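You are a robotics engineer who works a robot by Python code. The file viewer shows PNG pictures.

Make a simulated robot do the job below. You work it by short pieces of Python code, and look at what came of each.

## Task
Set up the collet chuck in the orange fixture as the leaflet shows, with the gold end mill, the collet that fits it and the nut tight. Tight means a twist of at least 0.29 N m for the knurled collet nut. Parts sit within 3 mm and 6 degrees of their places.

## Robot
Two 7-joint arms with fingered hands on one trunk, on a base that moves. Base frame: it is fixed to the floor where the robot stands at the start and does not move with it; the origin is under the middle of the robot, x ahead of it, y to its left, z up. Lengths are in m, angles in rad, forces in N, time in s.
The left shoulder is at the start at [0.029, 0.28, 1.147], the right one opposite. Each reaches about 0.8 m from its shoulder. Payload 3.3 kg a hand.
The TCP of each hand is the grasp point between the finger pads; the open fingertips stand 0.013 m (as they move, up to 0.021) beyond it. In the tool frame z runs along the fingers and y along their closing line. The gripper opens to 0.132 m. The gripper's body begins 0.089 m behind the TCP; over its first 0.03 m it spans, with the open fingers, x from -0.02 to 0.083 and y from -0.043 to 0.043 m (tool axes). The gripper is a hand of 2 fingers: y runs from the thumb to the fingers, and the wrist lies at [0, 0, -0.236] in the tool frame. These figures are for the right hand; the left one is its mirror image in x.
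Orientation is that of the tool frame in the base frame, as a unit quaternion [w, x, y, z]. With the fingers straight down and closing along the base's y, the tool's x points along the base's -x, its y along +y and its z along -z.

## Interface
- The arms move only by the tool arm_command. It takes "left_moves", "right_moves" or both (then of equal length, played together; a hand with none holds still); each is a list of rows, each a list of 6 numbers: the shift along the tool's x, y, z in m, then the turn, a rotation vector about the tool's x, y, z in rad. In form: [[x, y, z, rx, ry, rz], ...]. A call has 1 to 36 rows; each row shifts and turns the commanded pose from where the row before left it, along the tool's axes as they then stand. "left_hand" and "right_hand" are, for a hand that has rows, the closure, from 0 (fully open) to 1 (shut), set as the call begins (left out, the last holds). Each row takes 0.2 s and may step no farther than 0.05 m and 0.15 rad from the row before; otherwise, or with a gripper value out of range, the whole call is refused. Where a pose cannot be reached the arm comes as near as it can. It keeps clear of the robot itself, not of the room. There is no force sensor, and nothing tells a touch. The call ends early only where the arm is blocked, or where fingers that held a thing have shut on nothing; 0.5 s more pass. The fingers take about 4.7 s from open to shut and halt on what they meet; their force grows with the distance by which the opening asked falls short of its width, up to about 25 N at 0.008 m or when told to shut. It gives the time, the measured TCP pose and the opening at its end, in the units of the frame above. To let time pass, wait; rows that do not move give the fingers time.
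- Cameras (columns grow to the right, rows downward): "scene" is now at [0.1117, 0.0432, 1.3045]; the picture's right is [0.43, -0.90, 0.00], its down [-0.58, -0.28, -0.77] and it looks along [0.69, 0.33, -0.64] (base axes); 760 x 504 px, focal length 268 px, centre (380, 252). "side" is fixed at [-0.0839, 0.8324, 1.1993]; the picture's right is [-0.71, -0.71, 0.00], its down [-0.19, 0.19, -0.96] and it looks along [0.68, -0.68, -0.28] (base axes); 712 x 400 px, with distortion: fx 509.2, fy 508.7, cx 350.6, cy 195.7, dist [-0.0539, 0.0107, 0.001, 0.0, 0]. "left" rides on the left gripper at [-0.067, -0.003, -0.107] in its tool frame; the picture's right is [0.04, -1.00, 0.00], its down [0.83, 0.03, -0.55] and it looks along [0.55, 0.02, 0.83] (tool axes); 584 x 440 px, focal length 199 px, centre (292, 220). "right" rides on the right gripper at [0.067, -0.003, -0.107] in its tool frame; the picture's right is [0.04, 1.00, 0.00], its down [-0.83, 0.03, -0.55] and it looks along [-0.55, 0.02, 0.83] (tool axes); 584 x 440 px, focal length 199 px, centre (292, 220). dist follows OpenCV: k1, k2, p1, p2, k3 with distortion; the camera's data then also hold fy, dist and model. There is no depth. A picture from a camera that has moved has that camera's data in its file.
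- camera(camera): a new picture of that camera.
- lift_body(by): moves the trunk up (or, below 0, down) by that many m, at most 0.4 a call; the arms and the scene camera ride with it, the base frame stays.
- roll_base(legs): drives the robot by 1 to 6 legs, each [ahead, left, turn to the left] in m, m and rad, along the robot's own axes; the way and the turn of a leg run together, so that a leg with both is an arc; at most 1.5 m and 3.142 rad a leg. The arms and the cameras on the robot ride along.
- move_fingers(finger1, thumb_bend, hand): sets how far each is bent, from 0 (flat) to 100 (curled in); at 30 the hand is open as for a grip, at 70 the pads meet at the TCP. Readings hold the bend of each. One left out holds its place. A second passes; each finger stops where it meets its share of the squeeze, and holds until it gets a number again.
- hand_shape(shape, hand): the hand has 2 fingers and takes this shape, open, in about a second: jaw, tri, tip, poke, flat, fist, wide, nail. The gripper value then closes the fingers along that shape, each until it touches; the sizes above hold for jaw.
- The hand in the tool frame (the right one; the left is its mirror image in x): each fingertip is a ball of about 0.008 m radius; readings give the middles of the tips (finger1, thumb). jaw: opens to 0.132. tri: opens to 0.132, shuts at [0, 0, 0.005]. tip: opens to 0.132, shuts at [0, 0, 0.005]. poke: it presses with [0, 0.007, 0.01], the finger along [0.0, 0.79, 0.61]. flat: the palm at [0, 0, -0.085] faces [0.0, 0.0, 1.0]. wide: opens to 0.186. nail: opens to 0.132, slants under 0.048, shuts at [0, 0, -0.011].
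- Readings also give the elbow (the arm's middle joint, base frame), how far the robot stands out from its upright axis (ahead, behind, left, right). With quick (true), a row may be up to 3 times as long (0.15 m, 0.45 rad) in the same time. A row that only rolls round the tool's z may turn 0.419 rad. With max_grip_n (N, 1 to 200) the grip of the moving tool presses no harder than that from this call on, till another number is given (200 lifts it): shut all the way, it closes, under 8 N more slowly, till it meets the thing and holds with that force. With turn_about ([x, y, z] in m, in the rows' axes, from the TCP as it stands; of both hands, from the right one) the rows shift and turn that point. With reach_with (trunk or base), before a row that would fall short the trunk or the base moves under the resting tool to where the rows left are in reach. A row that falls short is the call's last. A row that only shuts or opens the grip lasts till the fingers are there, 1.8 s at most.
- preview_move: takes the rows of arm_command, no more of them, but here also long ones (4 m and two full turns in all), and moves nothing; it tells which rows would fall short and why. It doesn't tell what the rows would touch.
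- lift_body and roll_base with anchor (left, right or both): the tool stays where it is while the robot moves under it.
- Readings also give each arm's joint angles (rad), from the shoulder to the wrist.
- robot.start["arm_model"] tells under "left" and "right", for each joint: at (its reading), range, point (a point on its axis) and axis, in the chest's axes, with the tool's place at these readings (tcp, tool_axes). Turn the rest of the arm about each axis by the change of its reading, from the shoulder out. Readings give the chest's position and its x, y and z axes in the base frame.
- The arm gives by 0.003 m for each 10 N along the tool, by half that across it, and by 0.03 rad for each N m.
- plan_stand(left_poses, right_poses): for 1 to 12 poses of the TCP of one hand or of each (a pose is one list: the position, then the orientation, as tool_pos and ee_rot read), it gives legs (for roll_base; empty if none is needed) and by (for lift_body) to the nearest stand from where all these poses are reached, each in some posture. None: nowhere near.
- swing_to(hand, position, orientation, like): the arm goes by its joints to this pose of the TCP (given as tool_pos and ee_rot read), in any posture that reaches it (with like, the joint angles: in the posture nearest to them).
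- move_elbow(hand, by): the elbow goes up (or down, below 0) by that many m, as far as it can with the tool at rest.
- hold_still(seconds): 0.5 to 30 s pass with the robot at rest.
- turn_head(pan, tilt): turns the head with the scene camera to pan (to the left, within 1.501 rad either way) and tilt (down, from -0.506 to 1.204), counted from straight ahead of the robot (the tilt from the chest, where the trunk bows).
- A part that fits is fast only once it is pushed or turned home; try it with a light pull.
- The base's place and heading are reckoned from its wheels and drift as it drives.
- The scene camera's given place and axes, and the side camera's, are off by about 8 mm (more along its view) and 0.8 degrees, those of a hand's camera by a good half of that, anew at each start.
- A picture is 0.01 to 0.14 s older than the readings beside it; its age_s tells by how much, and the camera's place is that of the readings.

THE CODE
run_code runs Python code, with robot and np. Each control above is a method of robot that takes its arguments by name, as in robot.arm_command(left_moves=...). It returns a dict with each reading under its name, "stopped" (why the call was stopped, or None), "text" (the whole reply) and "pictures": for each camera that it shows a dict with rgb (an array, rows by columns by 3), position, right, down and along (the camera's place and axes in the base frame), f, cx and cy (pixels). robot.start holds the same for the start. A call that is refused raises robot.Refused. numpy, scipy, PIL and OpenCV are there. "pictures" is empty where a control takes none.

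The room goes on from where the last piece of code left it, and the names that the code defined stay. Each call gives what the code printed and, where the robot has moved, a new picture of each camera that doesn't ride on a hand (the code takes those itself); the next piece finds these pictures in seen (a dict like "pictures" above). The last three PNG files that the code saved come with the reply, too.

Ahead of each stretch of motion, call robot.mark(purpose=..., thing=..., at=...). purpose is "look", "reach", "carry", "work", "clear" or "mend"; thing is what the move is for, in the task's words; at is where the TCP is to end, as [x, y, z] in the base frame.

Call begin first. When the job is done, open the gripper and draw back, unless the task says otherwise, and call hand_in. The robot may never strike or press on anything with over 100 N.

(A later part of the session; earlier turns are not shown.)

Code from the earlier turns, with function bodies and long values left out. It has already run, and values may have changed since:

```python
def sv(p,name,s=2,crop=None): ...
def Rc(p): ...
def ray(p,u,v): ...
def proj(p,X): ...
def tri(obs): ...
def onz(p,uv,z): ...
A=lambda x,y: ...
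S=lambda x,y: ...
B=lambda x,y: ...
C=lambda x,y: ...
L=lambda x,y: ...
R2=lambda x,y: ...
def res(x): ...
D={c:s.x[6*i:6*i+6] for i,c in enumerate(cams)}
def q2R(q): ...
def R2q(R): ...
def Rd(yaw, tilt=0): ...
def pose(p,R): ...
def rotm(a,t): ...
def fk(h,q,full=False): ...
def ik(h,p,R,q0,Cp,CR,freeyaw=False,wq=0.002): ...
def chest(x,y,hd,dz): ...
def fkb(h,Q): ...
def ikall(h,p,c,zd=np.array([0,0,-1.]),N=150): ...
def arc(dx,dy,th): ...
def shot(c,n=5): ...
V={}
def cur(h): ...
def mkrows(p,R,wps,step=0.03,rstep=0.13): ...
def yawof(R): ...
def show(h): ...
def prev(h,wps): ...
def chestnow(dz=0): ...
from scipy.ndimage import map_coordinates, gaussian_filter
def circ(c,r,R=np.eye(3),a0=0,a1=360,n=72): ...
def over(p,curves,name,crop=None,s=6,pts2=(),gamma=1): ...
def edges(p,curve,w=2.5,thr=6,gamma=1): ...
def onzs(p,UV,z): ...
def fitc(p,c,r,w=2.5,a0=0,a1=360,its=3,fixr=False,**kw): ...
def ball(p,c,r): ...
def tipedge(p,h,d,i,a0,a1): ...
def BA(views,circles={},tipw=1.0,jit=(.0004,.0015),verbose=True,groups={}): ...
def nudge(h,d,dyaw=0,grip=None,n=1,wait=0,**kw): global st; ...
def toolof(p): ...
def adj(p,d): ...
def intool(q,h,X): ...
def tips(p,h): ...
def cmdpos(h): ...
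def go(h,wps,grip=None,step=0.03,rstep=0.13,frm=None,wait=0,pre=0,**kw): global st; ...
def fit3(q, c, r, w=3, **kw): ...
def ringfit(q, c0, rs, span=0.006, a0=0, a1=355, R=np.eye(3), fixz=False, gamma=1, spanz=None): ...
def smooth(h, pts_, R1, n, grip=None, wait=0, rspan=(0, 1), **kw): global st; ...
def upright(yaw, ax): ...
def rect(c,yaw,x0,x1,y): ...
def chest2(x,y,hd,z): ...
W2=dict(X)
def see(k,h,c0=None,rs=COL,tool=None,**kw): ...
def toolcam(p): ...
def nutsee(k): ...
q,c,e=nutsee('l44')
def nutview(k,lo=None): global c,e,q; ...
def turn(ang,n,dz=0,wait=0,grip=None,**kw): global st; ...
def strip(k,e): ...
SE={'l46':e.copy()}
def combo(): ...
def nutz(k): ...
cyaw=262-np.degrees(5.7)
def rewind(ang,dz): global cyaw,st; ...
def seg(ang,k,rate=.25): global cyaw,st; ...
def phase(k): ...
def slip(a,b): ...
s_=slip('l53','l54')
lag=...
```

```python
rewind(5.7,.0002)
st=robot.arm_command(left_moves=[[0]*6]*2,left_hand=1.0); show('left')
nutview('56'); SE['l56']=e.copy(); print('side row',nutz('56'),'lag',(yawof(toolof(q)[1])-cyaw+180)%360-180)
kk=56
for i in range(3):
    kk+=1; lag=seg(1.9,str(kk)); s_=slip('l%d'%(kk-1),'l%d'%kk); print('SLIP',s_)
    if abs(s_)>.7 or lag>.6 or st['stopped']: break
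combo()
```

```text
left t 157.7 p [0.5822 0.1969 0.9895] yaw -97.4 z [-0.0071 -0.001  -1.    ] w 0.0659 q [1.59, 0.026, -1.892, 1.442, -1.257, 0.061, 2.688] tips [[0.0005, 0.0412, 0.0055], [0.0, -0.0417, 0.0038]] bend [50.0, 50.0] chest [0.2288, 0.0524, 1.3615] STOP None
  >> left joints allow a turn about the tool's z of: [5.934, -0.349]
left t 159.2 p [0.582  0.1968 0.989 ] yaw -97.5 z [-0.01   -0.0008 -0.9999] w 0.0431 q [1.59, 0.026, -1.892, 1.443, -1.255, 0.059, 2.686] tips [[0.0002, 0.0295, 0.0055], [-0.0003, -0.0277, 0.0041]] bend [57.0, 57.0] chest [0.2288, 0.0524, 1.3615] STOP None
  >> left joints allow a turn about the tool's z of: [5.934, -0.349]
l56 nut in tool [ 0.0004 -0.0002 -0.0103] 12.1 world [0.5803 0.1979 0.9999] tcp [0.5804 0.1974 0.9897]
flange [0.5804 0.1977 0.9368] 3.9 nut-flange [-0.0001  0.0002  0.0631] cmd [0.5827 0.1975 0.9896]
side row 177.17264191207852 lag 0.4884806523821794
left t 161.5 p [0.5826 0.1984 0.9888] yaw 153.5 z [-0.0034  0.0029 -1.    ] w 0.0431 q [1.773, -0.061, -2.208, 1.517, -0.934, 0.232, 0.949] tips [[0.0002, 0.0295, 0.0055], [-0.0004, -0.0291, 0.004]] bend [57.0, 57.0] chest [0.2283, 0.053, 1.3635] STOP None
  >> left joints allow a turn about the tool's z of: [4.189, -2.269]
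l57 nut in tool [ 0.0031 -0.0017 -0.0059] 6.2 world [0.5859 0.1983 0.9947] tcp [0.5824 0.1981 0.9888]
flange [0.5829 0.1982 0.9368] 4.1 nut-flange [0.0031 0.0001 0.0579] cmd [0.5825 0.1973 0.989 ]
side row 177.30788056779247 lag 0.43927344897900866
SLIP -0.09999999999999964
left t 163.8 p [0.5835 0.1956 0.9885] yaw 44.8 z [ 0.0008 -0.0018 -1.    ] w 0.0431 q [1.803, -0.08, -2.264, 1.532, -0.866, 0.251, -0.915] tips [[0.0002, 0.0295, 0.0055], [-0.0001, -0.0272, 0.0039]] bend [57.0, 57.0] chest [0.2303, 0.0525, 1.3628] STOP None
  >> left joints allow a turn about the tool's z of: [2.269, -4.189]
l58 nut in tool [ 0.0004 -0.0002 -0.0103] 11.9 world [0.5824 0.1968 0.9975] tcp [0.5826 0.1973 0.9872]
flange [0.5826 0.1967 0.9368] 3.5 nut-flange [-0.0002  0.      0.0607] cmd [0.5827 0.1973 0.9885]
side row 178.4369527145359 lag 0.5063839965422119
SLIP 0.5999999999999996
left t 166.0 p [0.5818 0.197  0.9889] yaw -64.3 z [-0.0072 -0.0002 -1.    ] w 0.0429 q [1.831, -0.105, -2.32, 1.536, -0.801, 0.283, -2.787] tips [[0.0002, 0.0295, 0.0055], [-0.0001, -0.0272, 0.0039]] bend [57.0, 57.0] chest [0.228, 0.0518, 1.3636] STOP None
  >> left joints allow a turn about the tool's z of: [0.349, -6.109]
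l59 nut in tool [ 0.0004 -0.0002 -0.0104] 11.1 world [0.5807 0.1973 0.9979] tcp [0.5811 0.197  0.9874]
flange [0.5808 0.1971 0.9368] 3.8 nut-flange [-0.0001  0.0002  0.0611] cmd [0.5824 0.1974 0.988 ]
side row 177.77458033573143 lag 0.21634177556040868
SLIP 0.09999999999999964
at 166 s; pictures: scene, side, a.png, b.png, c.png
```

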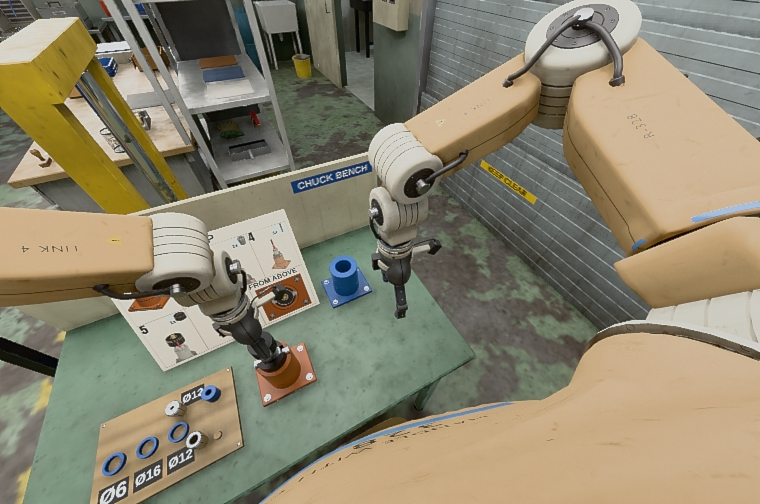

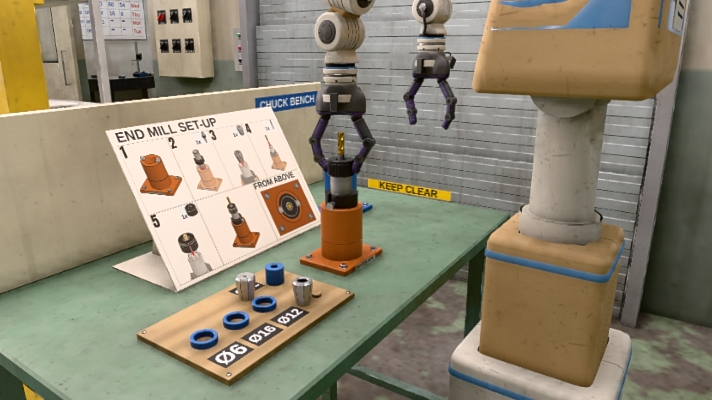

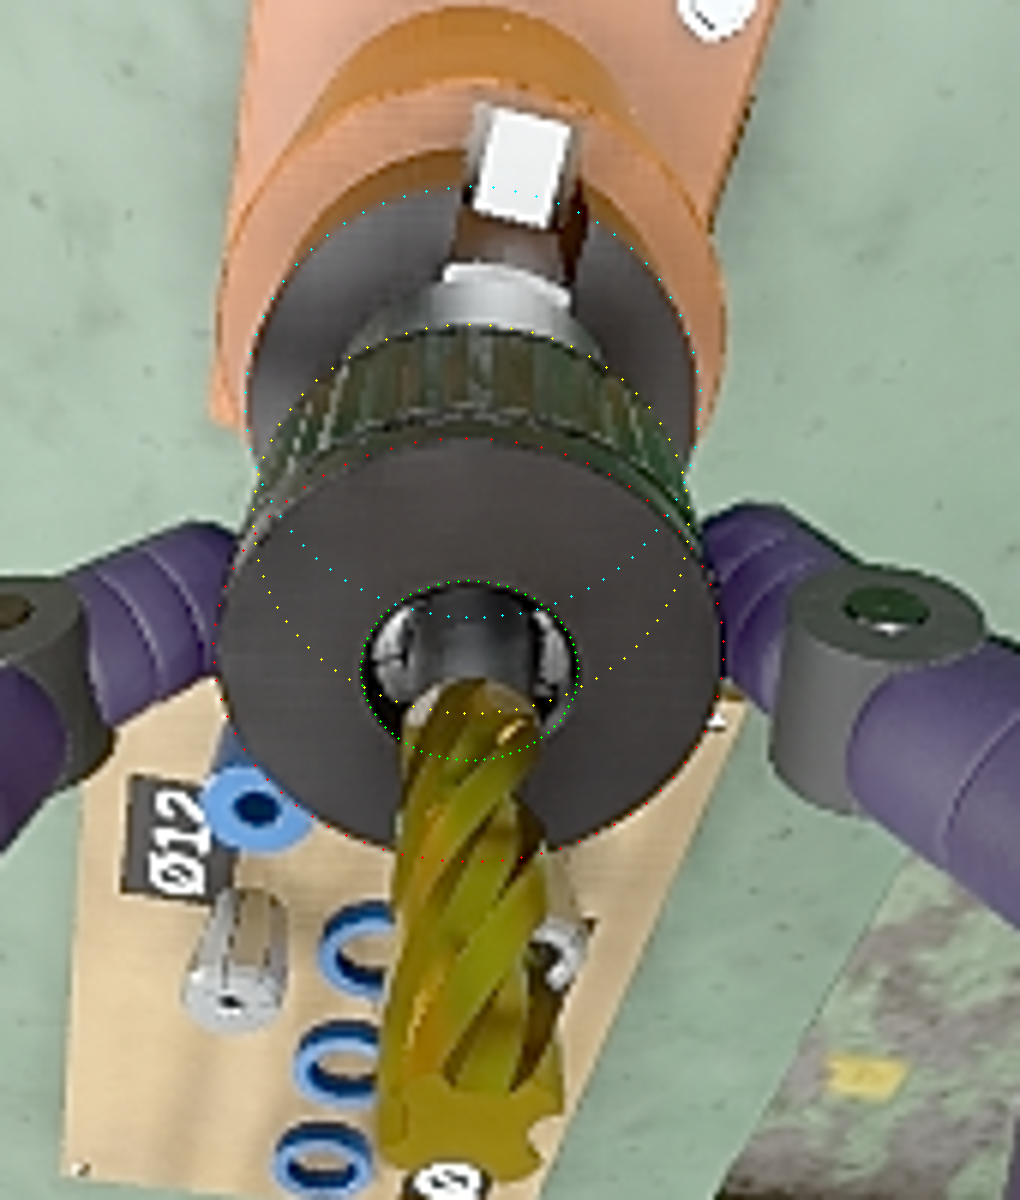

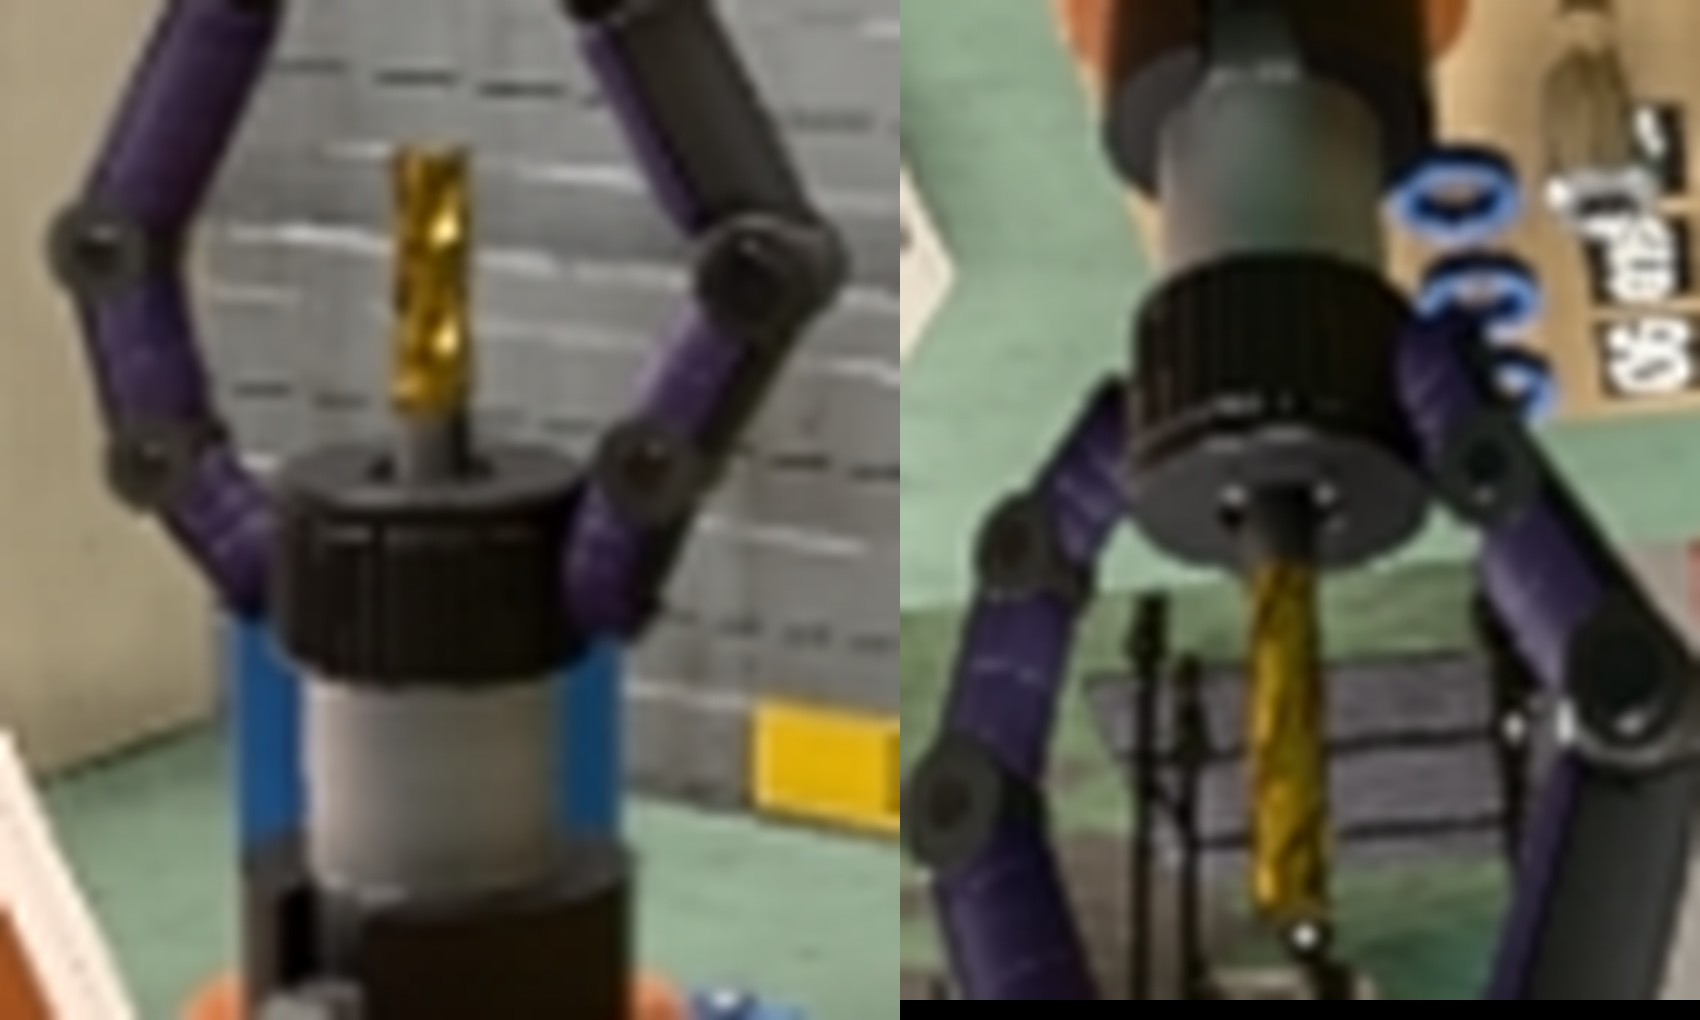

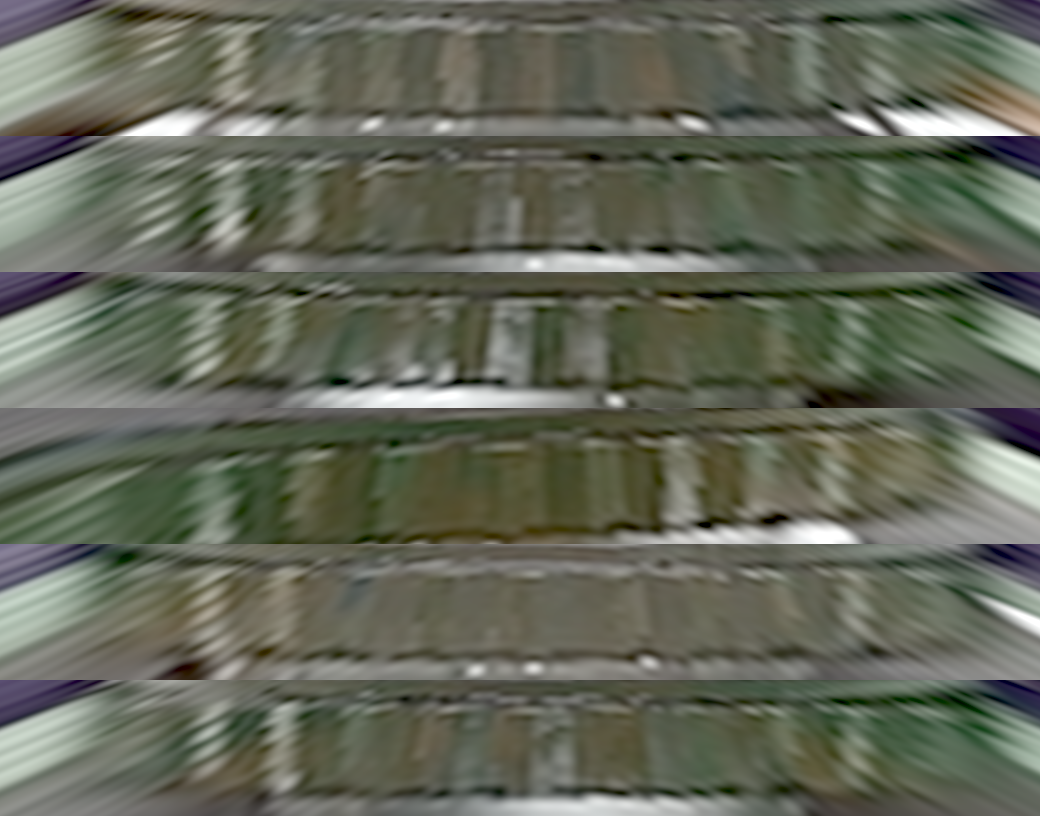

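```python
en=np.array([.0003,-.0005,-.0103])
def stroke(dz=.0002,parts=3):
    global st,kk
    rewind(5.7,dz)
    st=robot.arm_command(left_moves=[[0]*6]*2,left_hand=1.0); show('left')
    kk+=1; nutview(str(kk)); SE['l%d'%kk]=e.copy(); print('side row',nutz(str(kk)),'lag',(yawof(toolof(q)[1])-cyaw+180)%360-180)
    for i in range(parts):
        kk+=1; lag=seg(5.7/parts,str(kk)); s_=slip('l%d'%(kk-1),'l%d'%kk); print('SLIP',s_)
        if abs(s_)>.7 or lag>.7 or st['stopped']: break
    combo()
stroke(parts=4)
```

```text
left t 170.7 p [0.5835 0.1963 0.9879] yaw -97.5 z [-0.01   -0.0008 -0.9999] w 0.0655 q [1.564, 0.028, -1.861, 1.421, -1.283, 0.038, 2.662] tips [[-0.0001, 0.0403, 0.0047], [0.0005, -0.0407, 0.0045]] bend [50.0, 50.0] chest [0.2293, 0.0525, 1.3638] STOP None
  >> left joints allow a turn about the tool's z of: [5.934, -0.349]
left t 172.2 p [0.5817 0.1983 0.9865] yaw -97.7 z [-0.0087 -0.0023 -1.    ] w 0.0442 q [1.564, 0.028, -1.862, 1.421, -1.281, 0.037, 2.66] tips [[-0.0002, 0.0282, 0.0034], [0.0006, -0.0289, 0.0041]] bend [57.0, 57.0] chest [0.2291, 0.0523, 1.3638] STOP None
  >> left joints allow a turn about the tool's z of: [5.934, -0.349]
l60 nut in tool [ 0.0004 -0.0009 -0.0107] 11.1 world [0.5819 0.1974 0.9972] tcp [0.5827 0.1969 0.9865]
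flange [0.582  0.197  0.9368] 3.8 nut-flange [-0.      0.0004  0.0604] cmd [0.5829 0.1975 0.9874]
side row 177.83056544088572 lag 0.3118956546937852
left t 174.0 p [0.5819 0.1985 0.986 ] yaw -179.1 z [-0.004  0.006 -1.   ] w 0.0435 q [1.712, -0.033, -2.107, 1.485, -1.049, 0.182, 1.37] tips [[0.0003, 0.0284, 0.0056], [0.0006, -0.0289, 0.0041]] bend [57.0, 57.0] chest [0.2297, 0.0541, 1.3613] STOP None
  >> left joints allow a turn about the tool's z of: [4.538, -1.745]
l61 nut in tool [ 0.0003 -0.0011 -0.0106] 10.6 world [0.5827 0.1992 0.9979] tcp [0.5823 0.1981 0.9873]
flange [0.5826 0.1989 0.9368] 3.1 nut-flange [0.0001 0.0003 0.0611] cmd [0.5826 0.1972 0.9876]
side row 177.98426707597852 lag 0.6272877919266762
SLIP -0.3500000000000001
left t 175.7 p [0.5822 0.1966 0.9871] yaw 99.1 z [-0.0041 -0.0017 -1.    ] w 0.0436 q [1.775, -0.063, -2.217, 1.517, -0.922, 0.234, 0.003] tips [[0.0003, 0.0284, 0.0056], [0.0006, -0.0289, 0.0041]] bend [57.0, 57.0] chest [0.2293, 0.0529, 1.3619] STOP None
  >> left joints allow a turn about the tool's z of: [3.142, -3.142]
l62 nut in tool [ 0.0003 -0.0007 -0.0107] 11.0 world [0.5839 0.1971 0.9978] tcp [0.5831 0.1973 0.9871]
flange [0.5838 0.197  0.9368] 3.9 nut-flange [0.0001 0.     0.061 ] cmd [0.5824 0.1975 0.9872]
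side row 178.18243610657967 lag 0.340435080744669
SLIP 0.6000000000000005
left t 177.6 p [0.5825 0.196  0.9861] yaw 18.9 z [-0.003   0.0056 -1.    ] w 0.0433 q [1.772, -0.068, -2.217, 1.515, -0.927, 0.23, -1.395] tips [[0.0003, 0.0284, 0.0056], [0.0006, -0.0289, 0.0041]] bend [57.0, 57.0] chest [0.2289, 0.0521, 1.3641] STOP None
  >> left joints allow a turn about the tool's z of: [1.745, -4.712]
l63 nut in tool [-0.     -0.0007 -0.0102] 12.4 world [0.5819 0.1972 0.9971] tcp [0.5816 0.1978 0.9869]
flange [0.5862 0.2014 0.9368] 3.5 nut-flange [-0.0043 -0.0042  0.0603] cmd [0.5824 0.1977 0.987 ]
side row 178.2926797385621 lag 1.8556964076219629
SLIP -3.8500000000000014
at 178 s; pictures: scene, side, a.png, b.png, c.png
```

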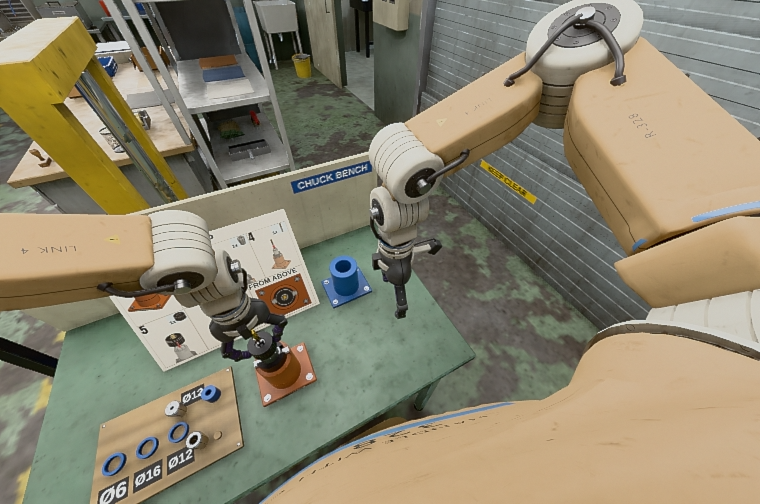

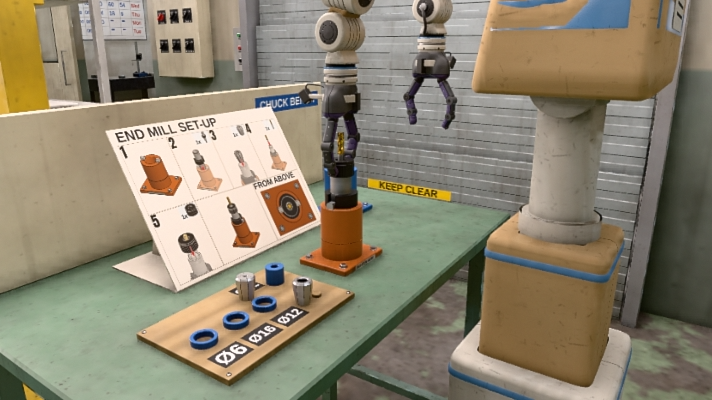

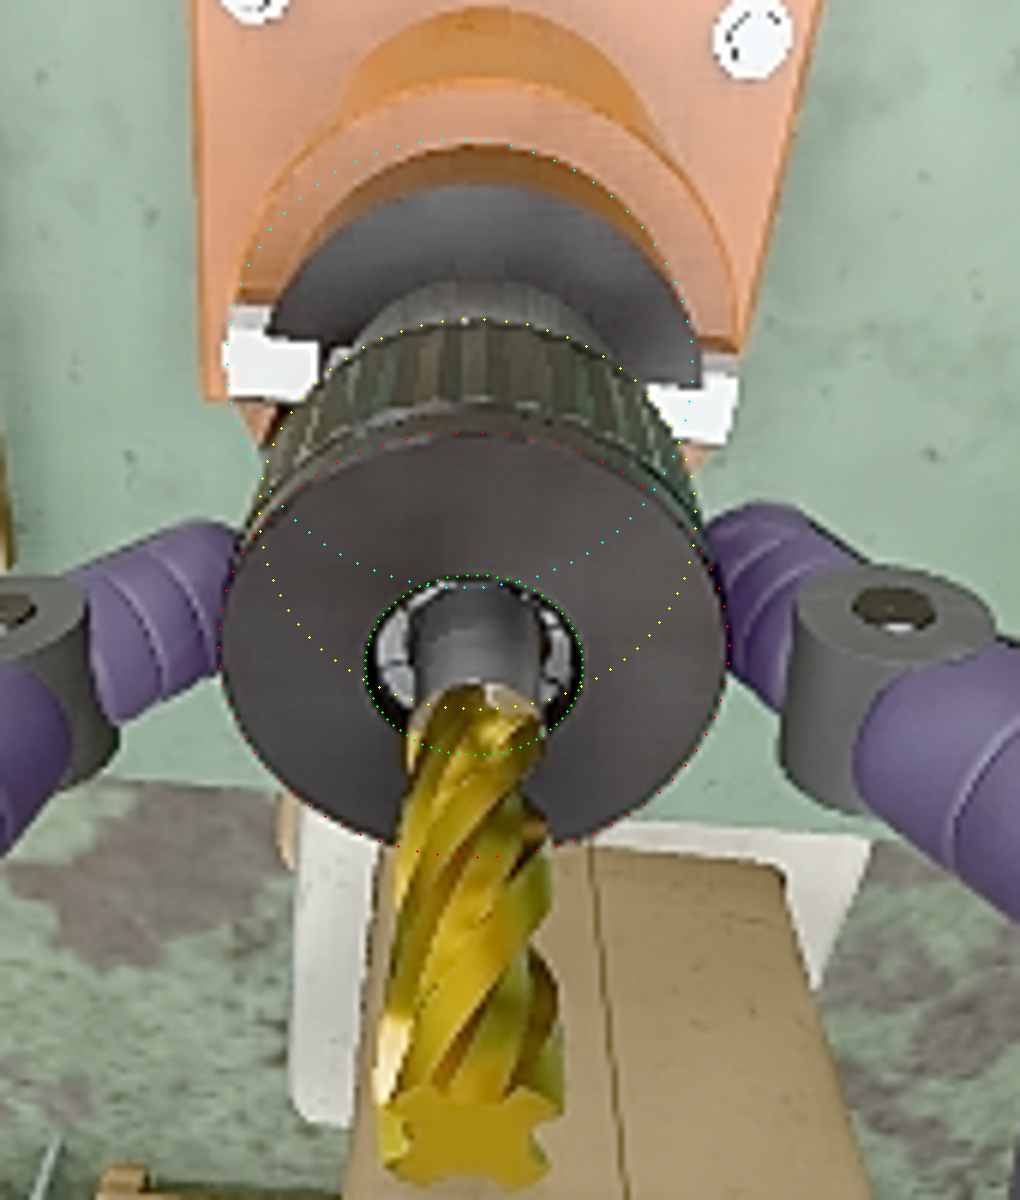

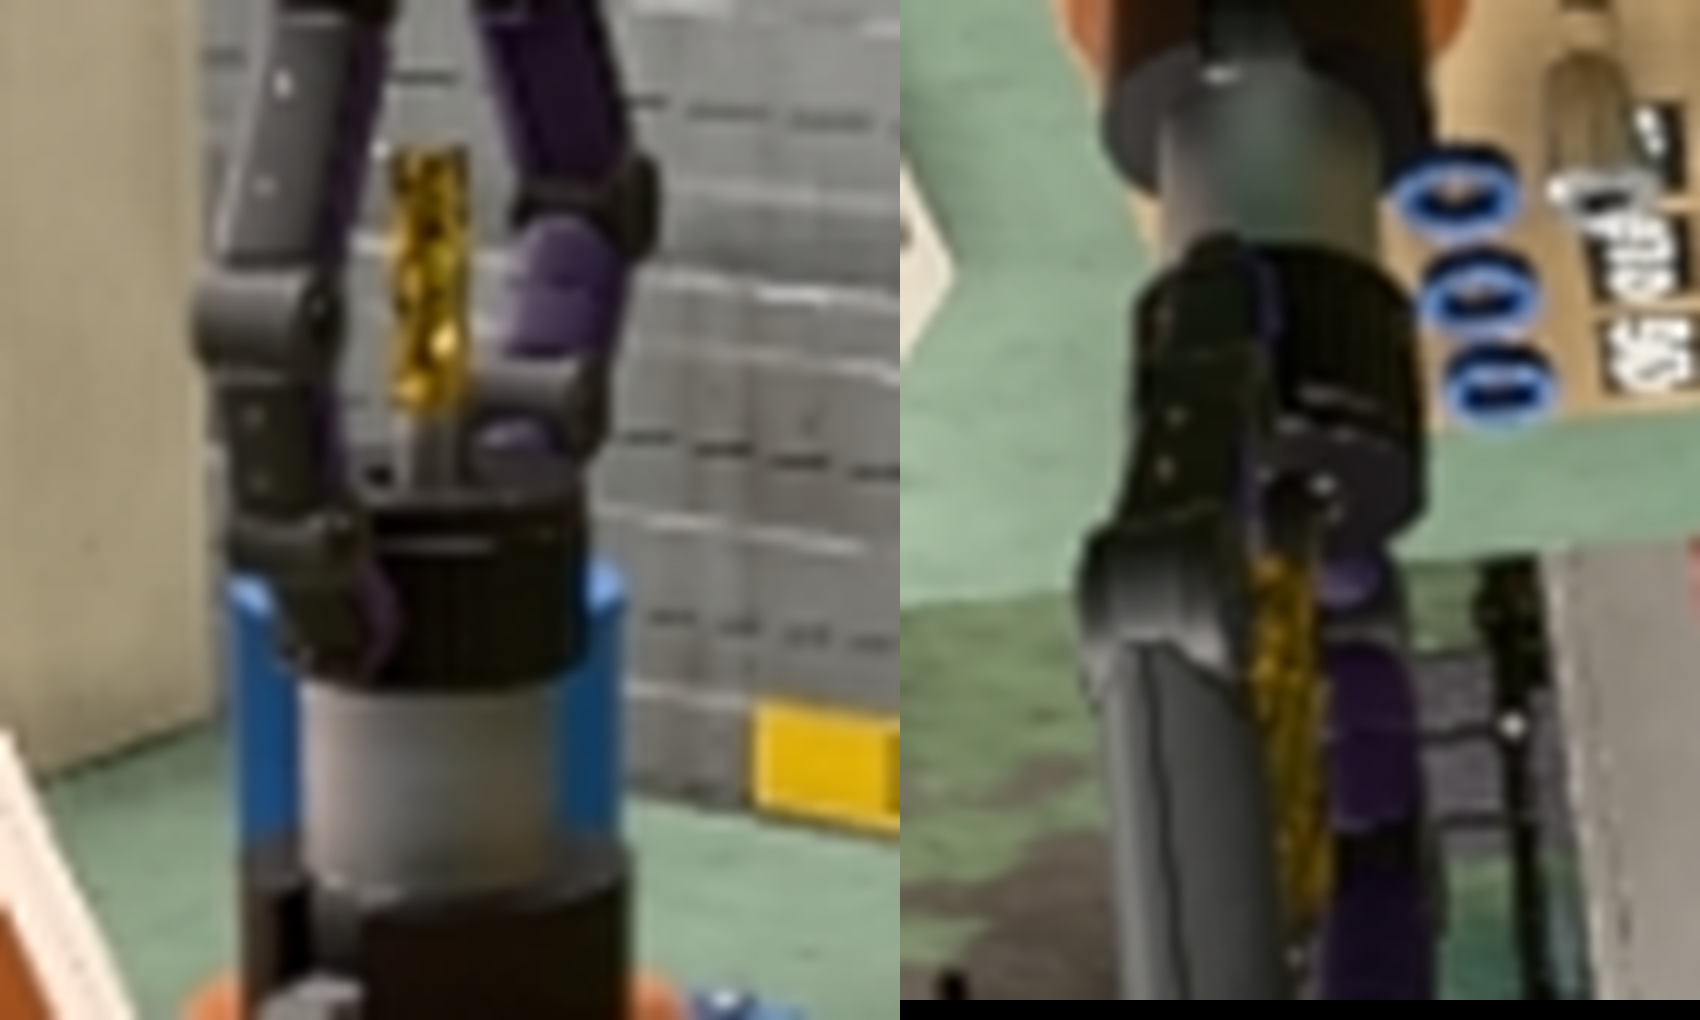

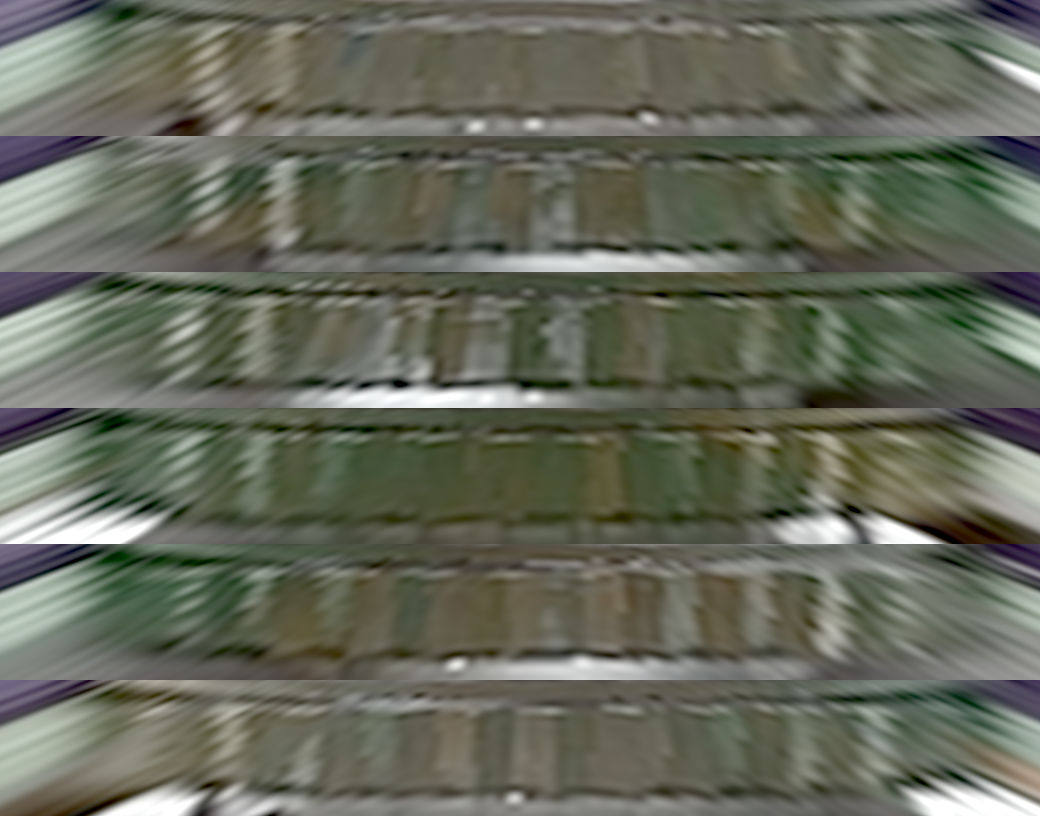

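```python
turn(np.radians(13.5),4,0,wait=1); cyaw-=13.5
kk+=1; nutview(str(kk)); SE['l%d'%kk]=e.copy(); print('side row',nutz(str(kk)),'lag',(yawof(toolof(q)[1])-cyaw+180)%360-180,'slip',slip('l%d'%(kk-1),'l%d'%kk)); combo()
```

```text
left t 178.8 p [0.5774 0.1962 0.9865] yaw 5.2 z [-0.0101  0.0015 -0.9999] w 0.0424 q [1.772, -0.065, -2.22, 1.52, -0.92, 0.237, -1.632] tips [[0.0003, 0.0284, 0.0056], [0.0006, -0.0289, 0.0041]] bend [57.0, 57.0] chest [0.2263, 0.0516, 1.3641] STOP None
  >> left joints allow a turn about the tool's z of: [1.571, -4.887]
l64 nut in tool [-0.0024 -0.0026 -0.0104] 3.5 world [0.5803 0.1937 0.997 ] tcp [0.5776 0.196  0.9866]
flange [0.5826 0.1958 0.9368] 4.0 nut-flange [-0.0023 -0.0021  0.0602] cmd [0.5827 0.1977 0.9871]
side row 178.27511037527594 lag 1.5846703931316313 slip -0.7499999999999996
at 179 s; pictures: scene, side, a.png, b.png, c.png
```

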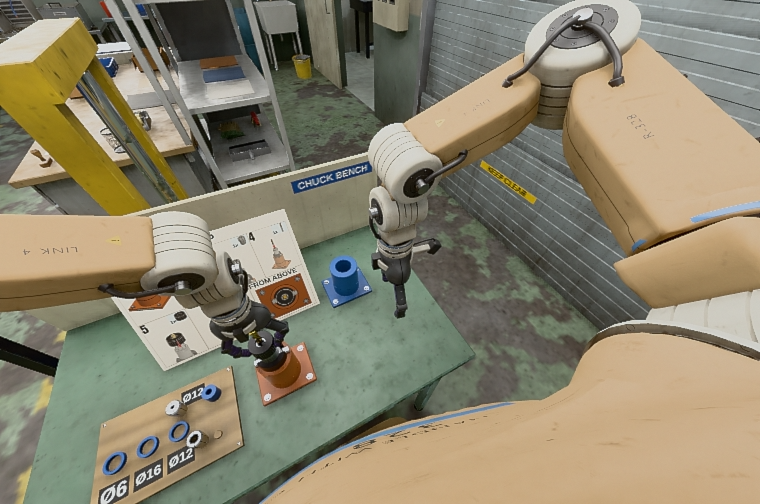

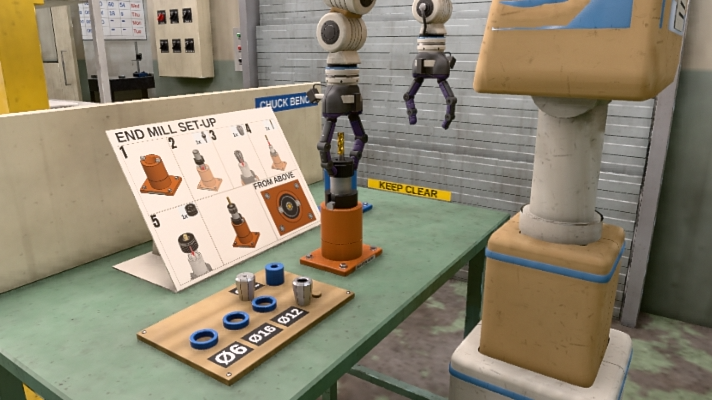

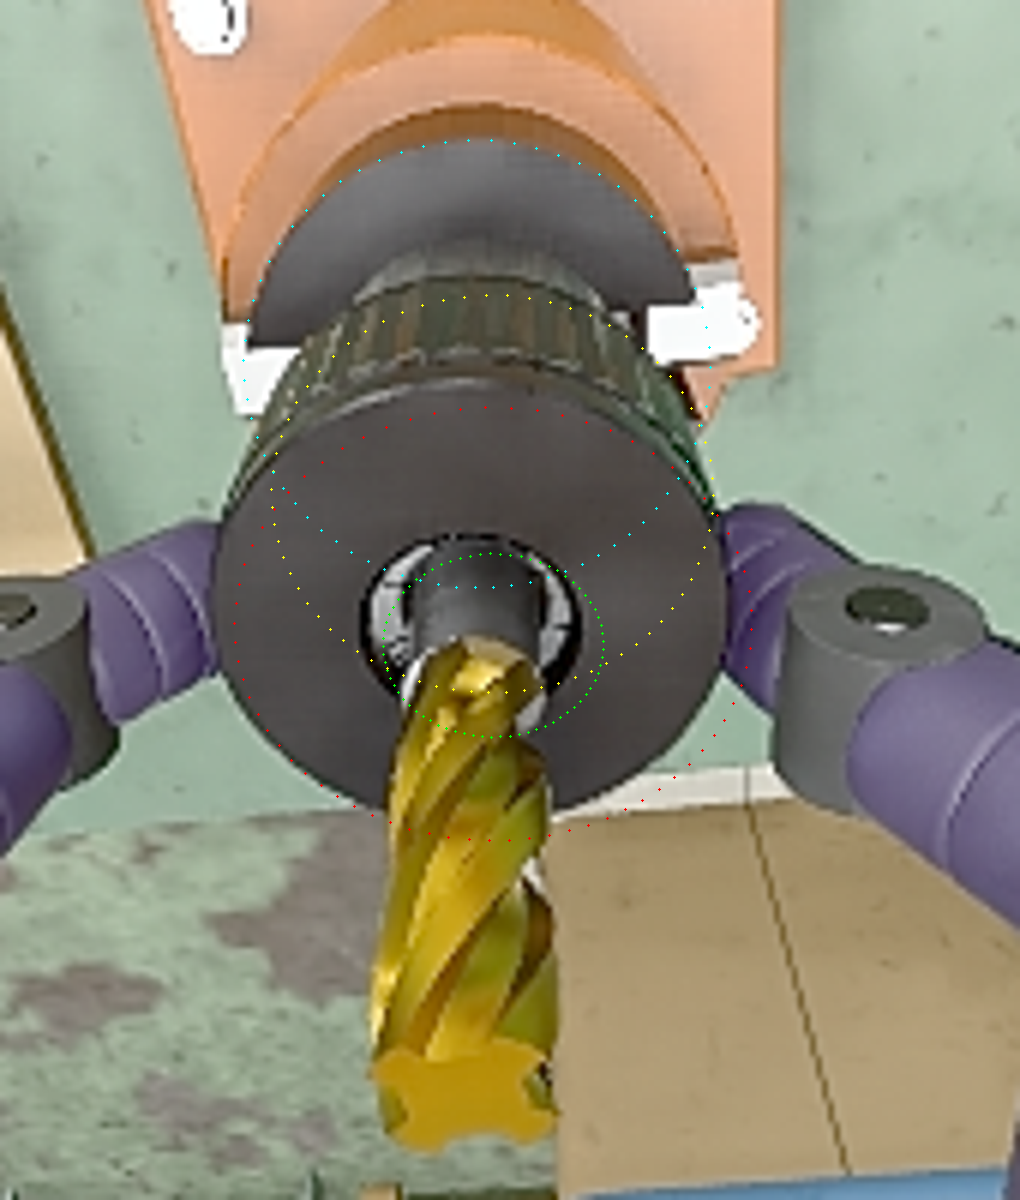

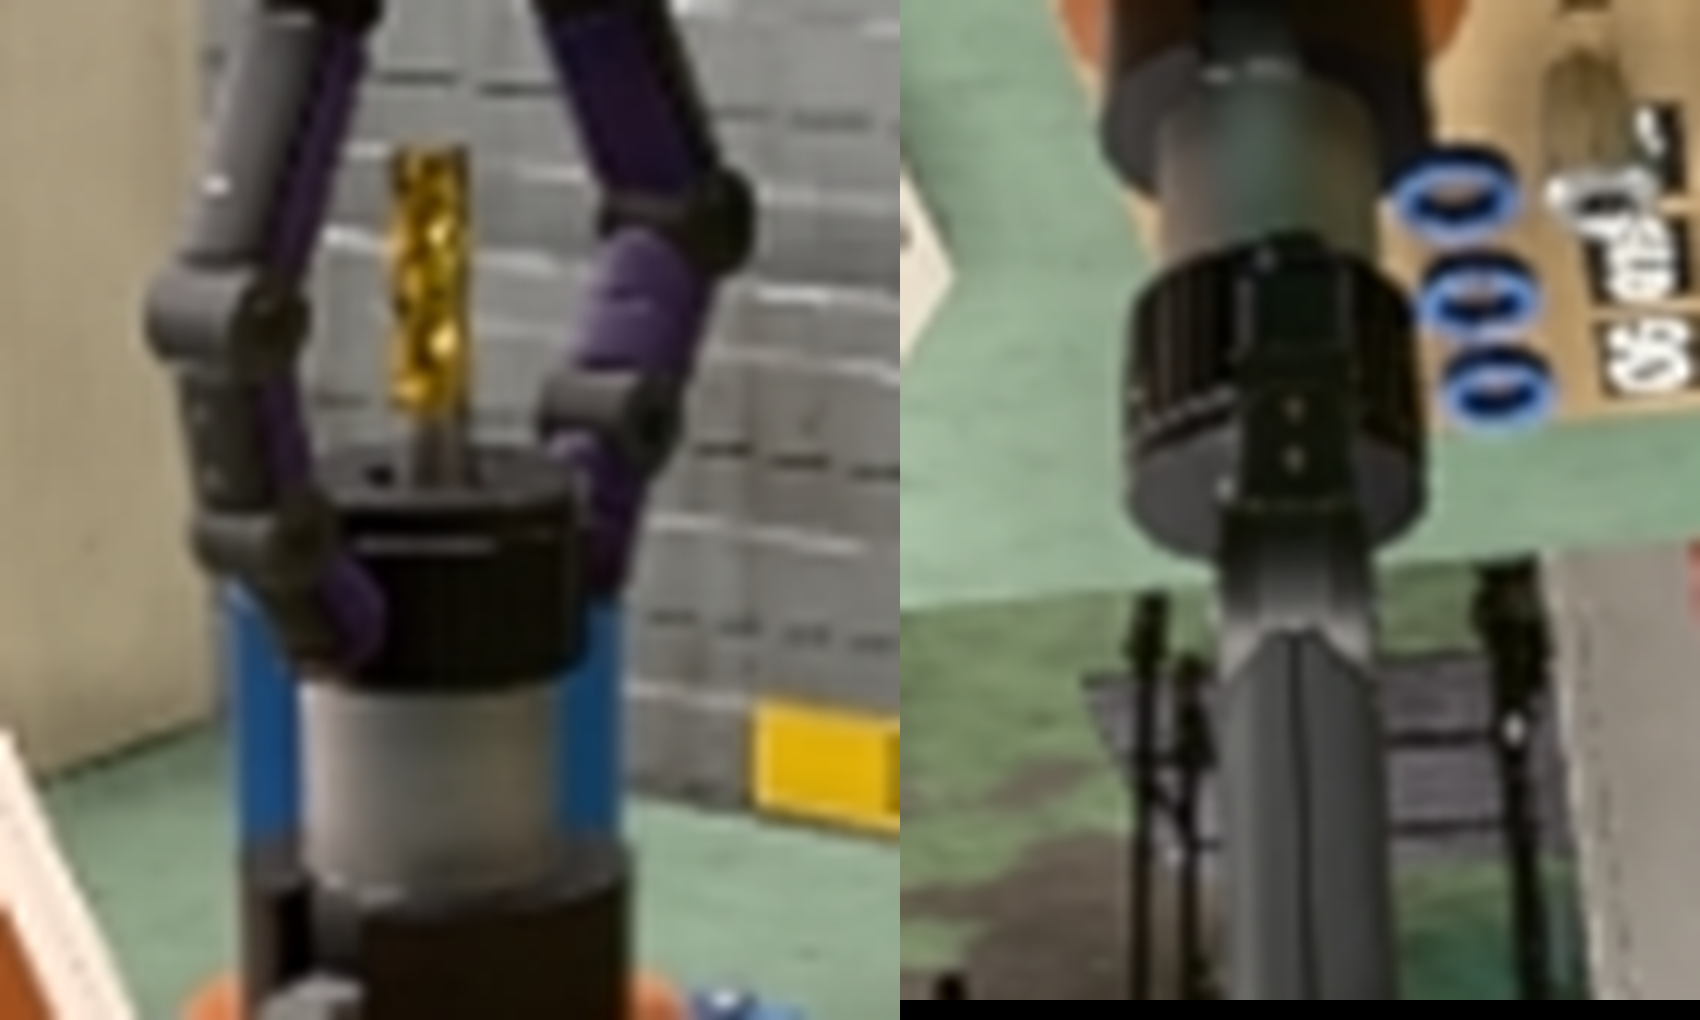

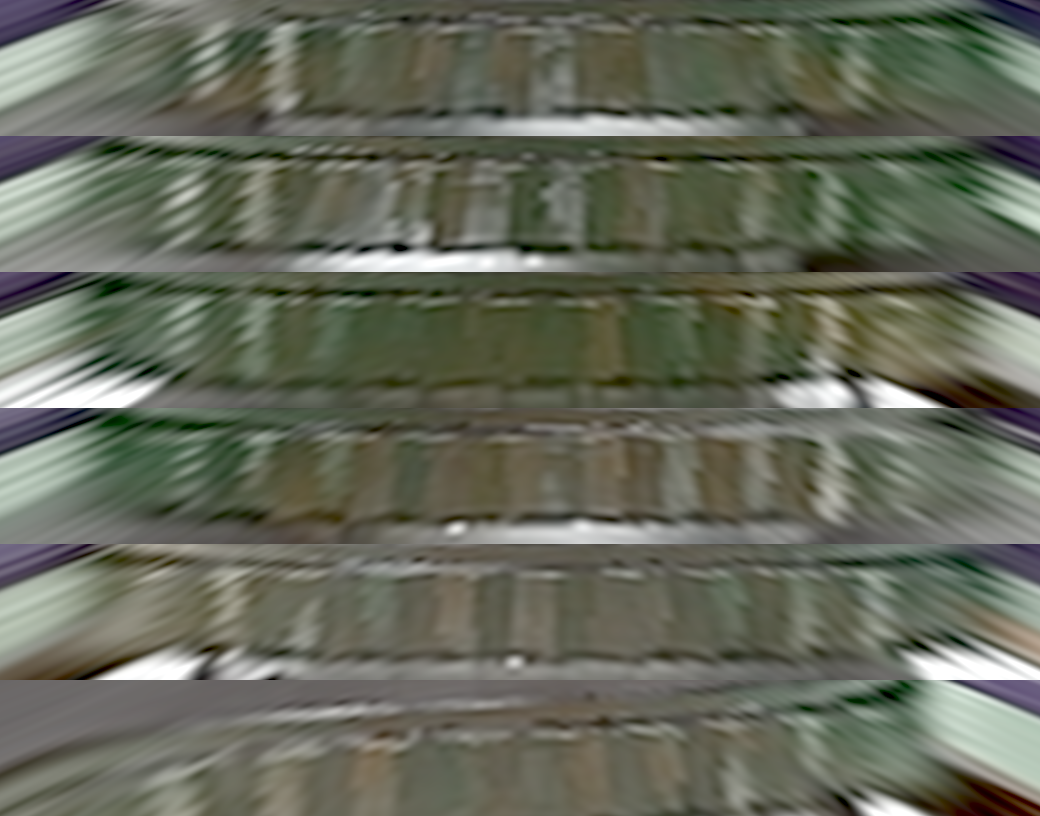

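```python
tq=toolcam(V['l64']); c_,sc=ringfit(tq,np.array([-.0045,-.0005,-.0103]),[(.0245,0,0,-75,75),(.0105,0,-1),(.0252,.028,0,125,235)],span=.002,spanz=.001,gamma=.6); SE['l64']=c_; print(c_,sc,'knurl shift',slip('l63','l64'),'(a standing nut gives about -3.7)')
robot.mark(purpose='clear',thing='knurled collet nut',at=[.50,.34,1.13])
st=robot.arm_command(left_moves=[[0]*6],left_hand=0.45); show('left')
smooth('left',[[.5825,.198,1.05],[.572,.218,1.10],[.50,.34,1.13]],Rd(25),13,grip=0.2,rspan=(.4,1))
V['dE']=shot('side'); V['rE']=shot('right',8); V['lE']=shot('left'); V['sE']=shot('scene')
qs=adj(V['dE'],D['side']); ax0=np.array([.5835,.1976,0])
cs=[circ(ax0+[0,0,z],r,n=36) for z,r in [(.9115,.0397),(.9368,.0315),(.9968,.0245),(1.0477,.006)]]
over(qs,cs,'a.png',(205,115,395,290),6); sv(V['rE'],'b.png',7,(240,230,360,405)); sv(V['lE'],'c.png',2.5)
print(nutz('E'))
for n in ['colS','colL']:
    u,v=proj(qs,W2[n])[0].astype(int); print(n,np.abs(V['dE']['rgb'][v-6:v+24,u-10:u+10].astype(float)-V['d0']['rgb'][v-6:v+24,u-10:u+10]).mean())
```

```text
[-0.0049 -0.0006 -0.0107] 12.391834240273166 knurl shift -3.3 (a standing nut gives about -3.7)
left t 179.9 p [0.5825 0.1966 0.987 ] yaw 4.1 z [-0.0019 -0.0021 -1.    ] w 0.0732 q [1.775, -0.063, -2.222, 1.52, -0.913, 0.23, -1.649] tips [[-0.0002, 0.0437, 0.0063], [-0.0002, -0.0455, 0.0049]] bend [48.0, 48.0] chest [0.2282, 0.0538, 1.3641] STOP None
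  >> left joints allow a turn about the tool's z of: [1.571, -4.887]
left t 183.7 p [0.5018 0.3389 1.1307] yaw 25.2 z [-0.0013  0.0059 -1.    ] w 0.1062 q [2.183, 0.552, -2.073, 2.176, -1.155, 0.328, -1.314] tips [[0.0002, 0.0607, 0.0062], [-0.0004, -0.0611, 0.0052]] bend [38.0, 38.0] chest [0.2288, 0.0532, 1.3625] STOP None
  >> left joints allow a turn about the tool's z of: [1.745, -4.363]
178.15711073636874
colS 6.101111111111111
colL 5.586666666666667
at 184 s; pictures: scene, side, a.png, b.png, c.png
```

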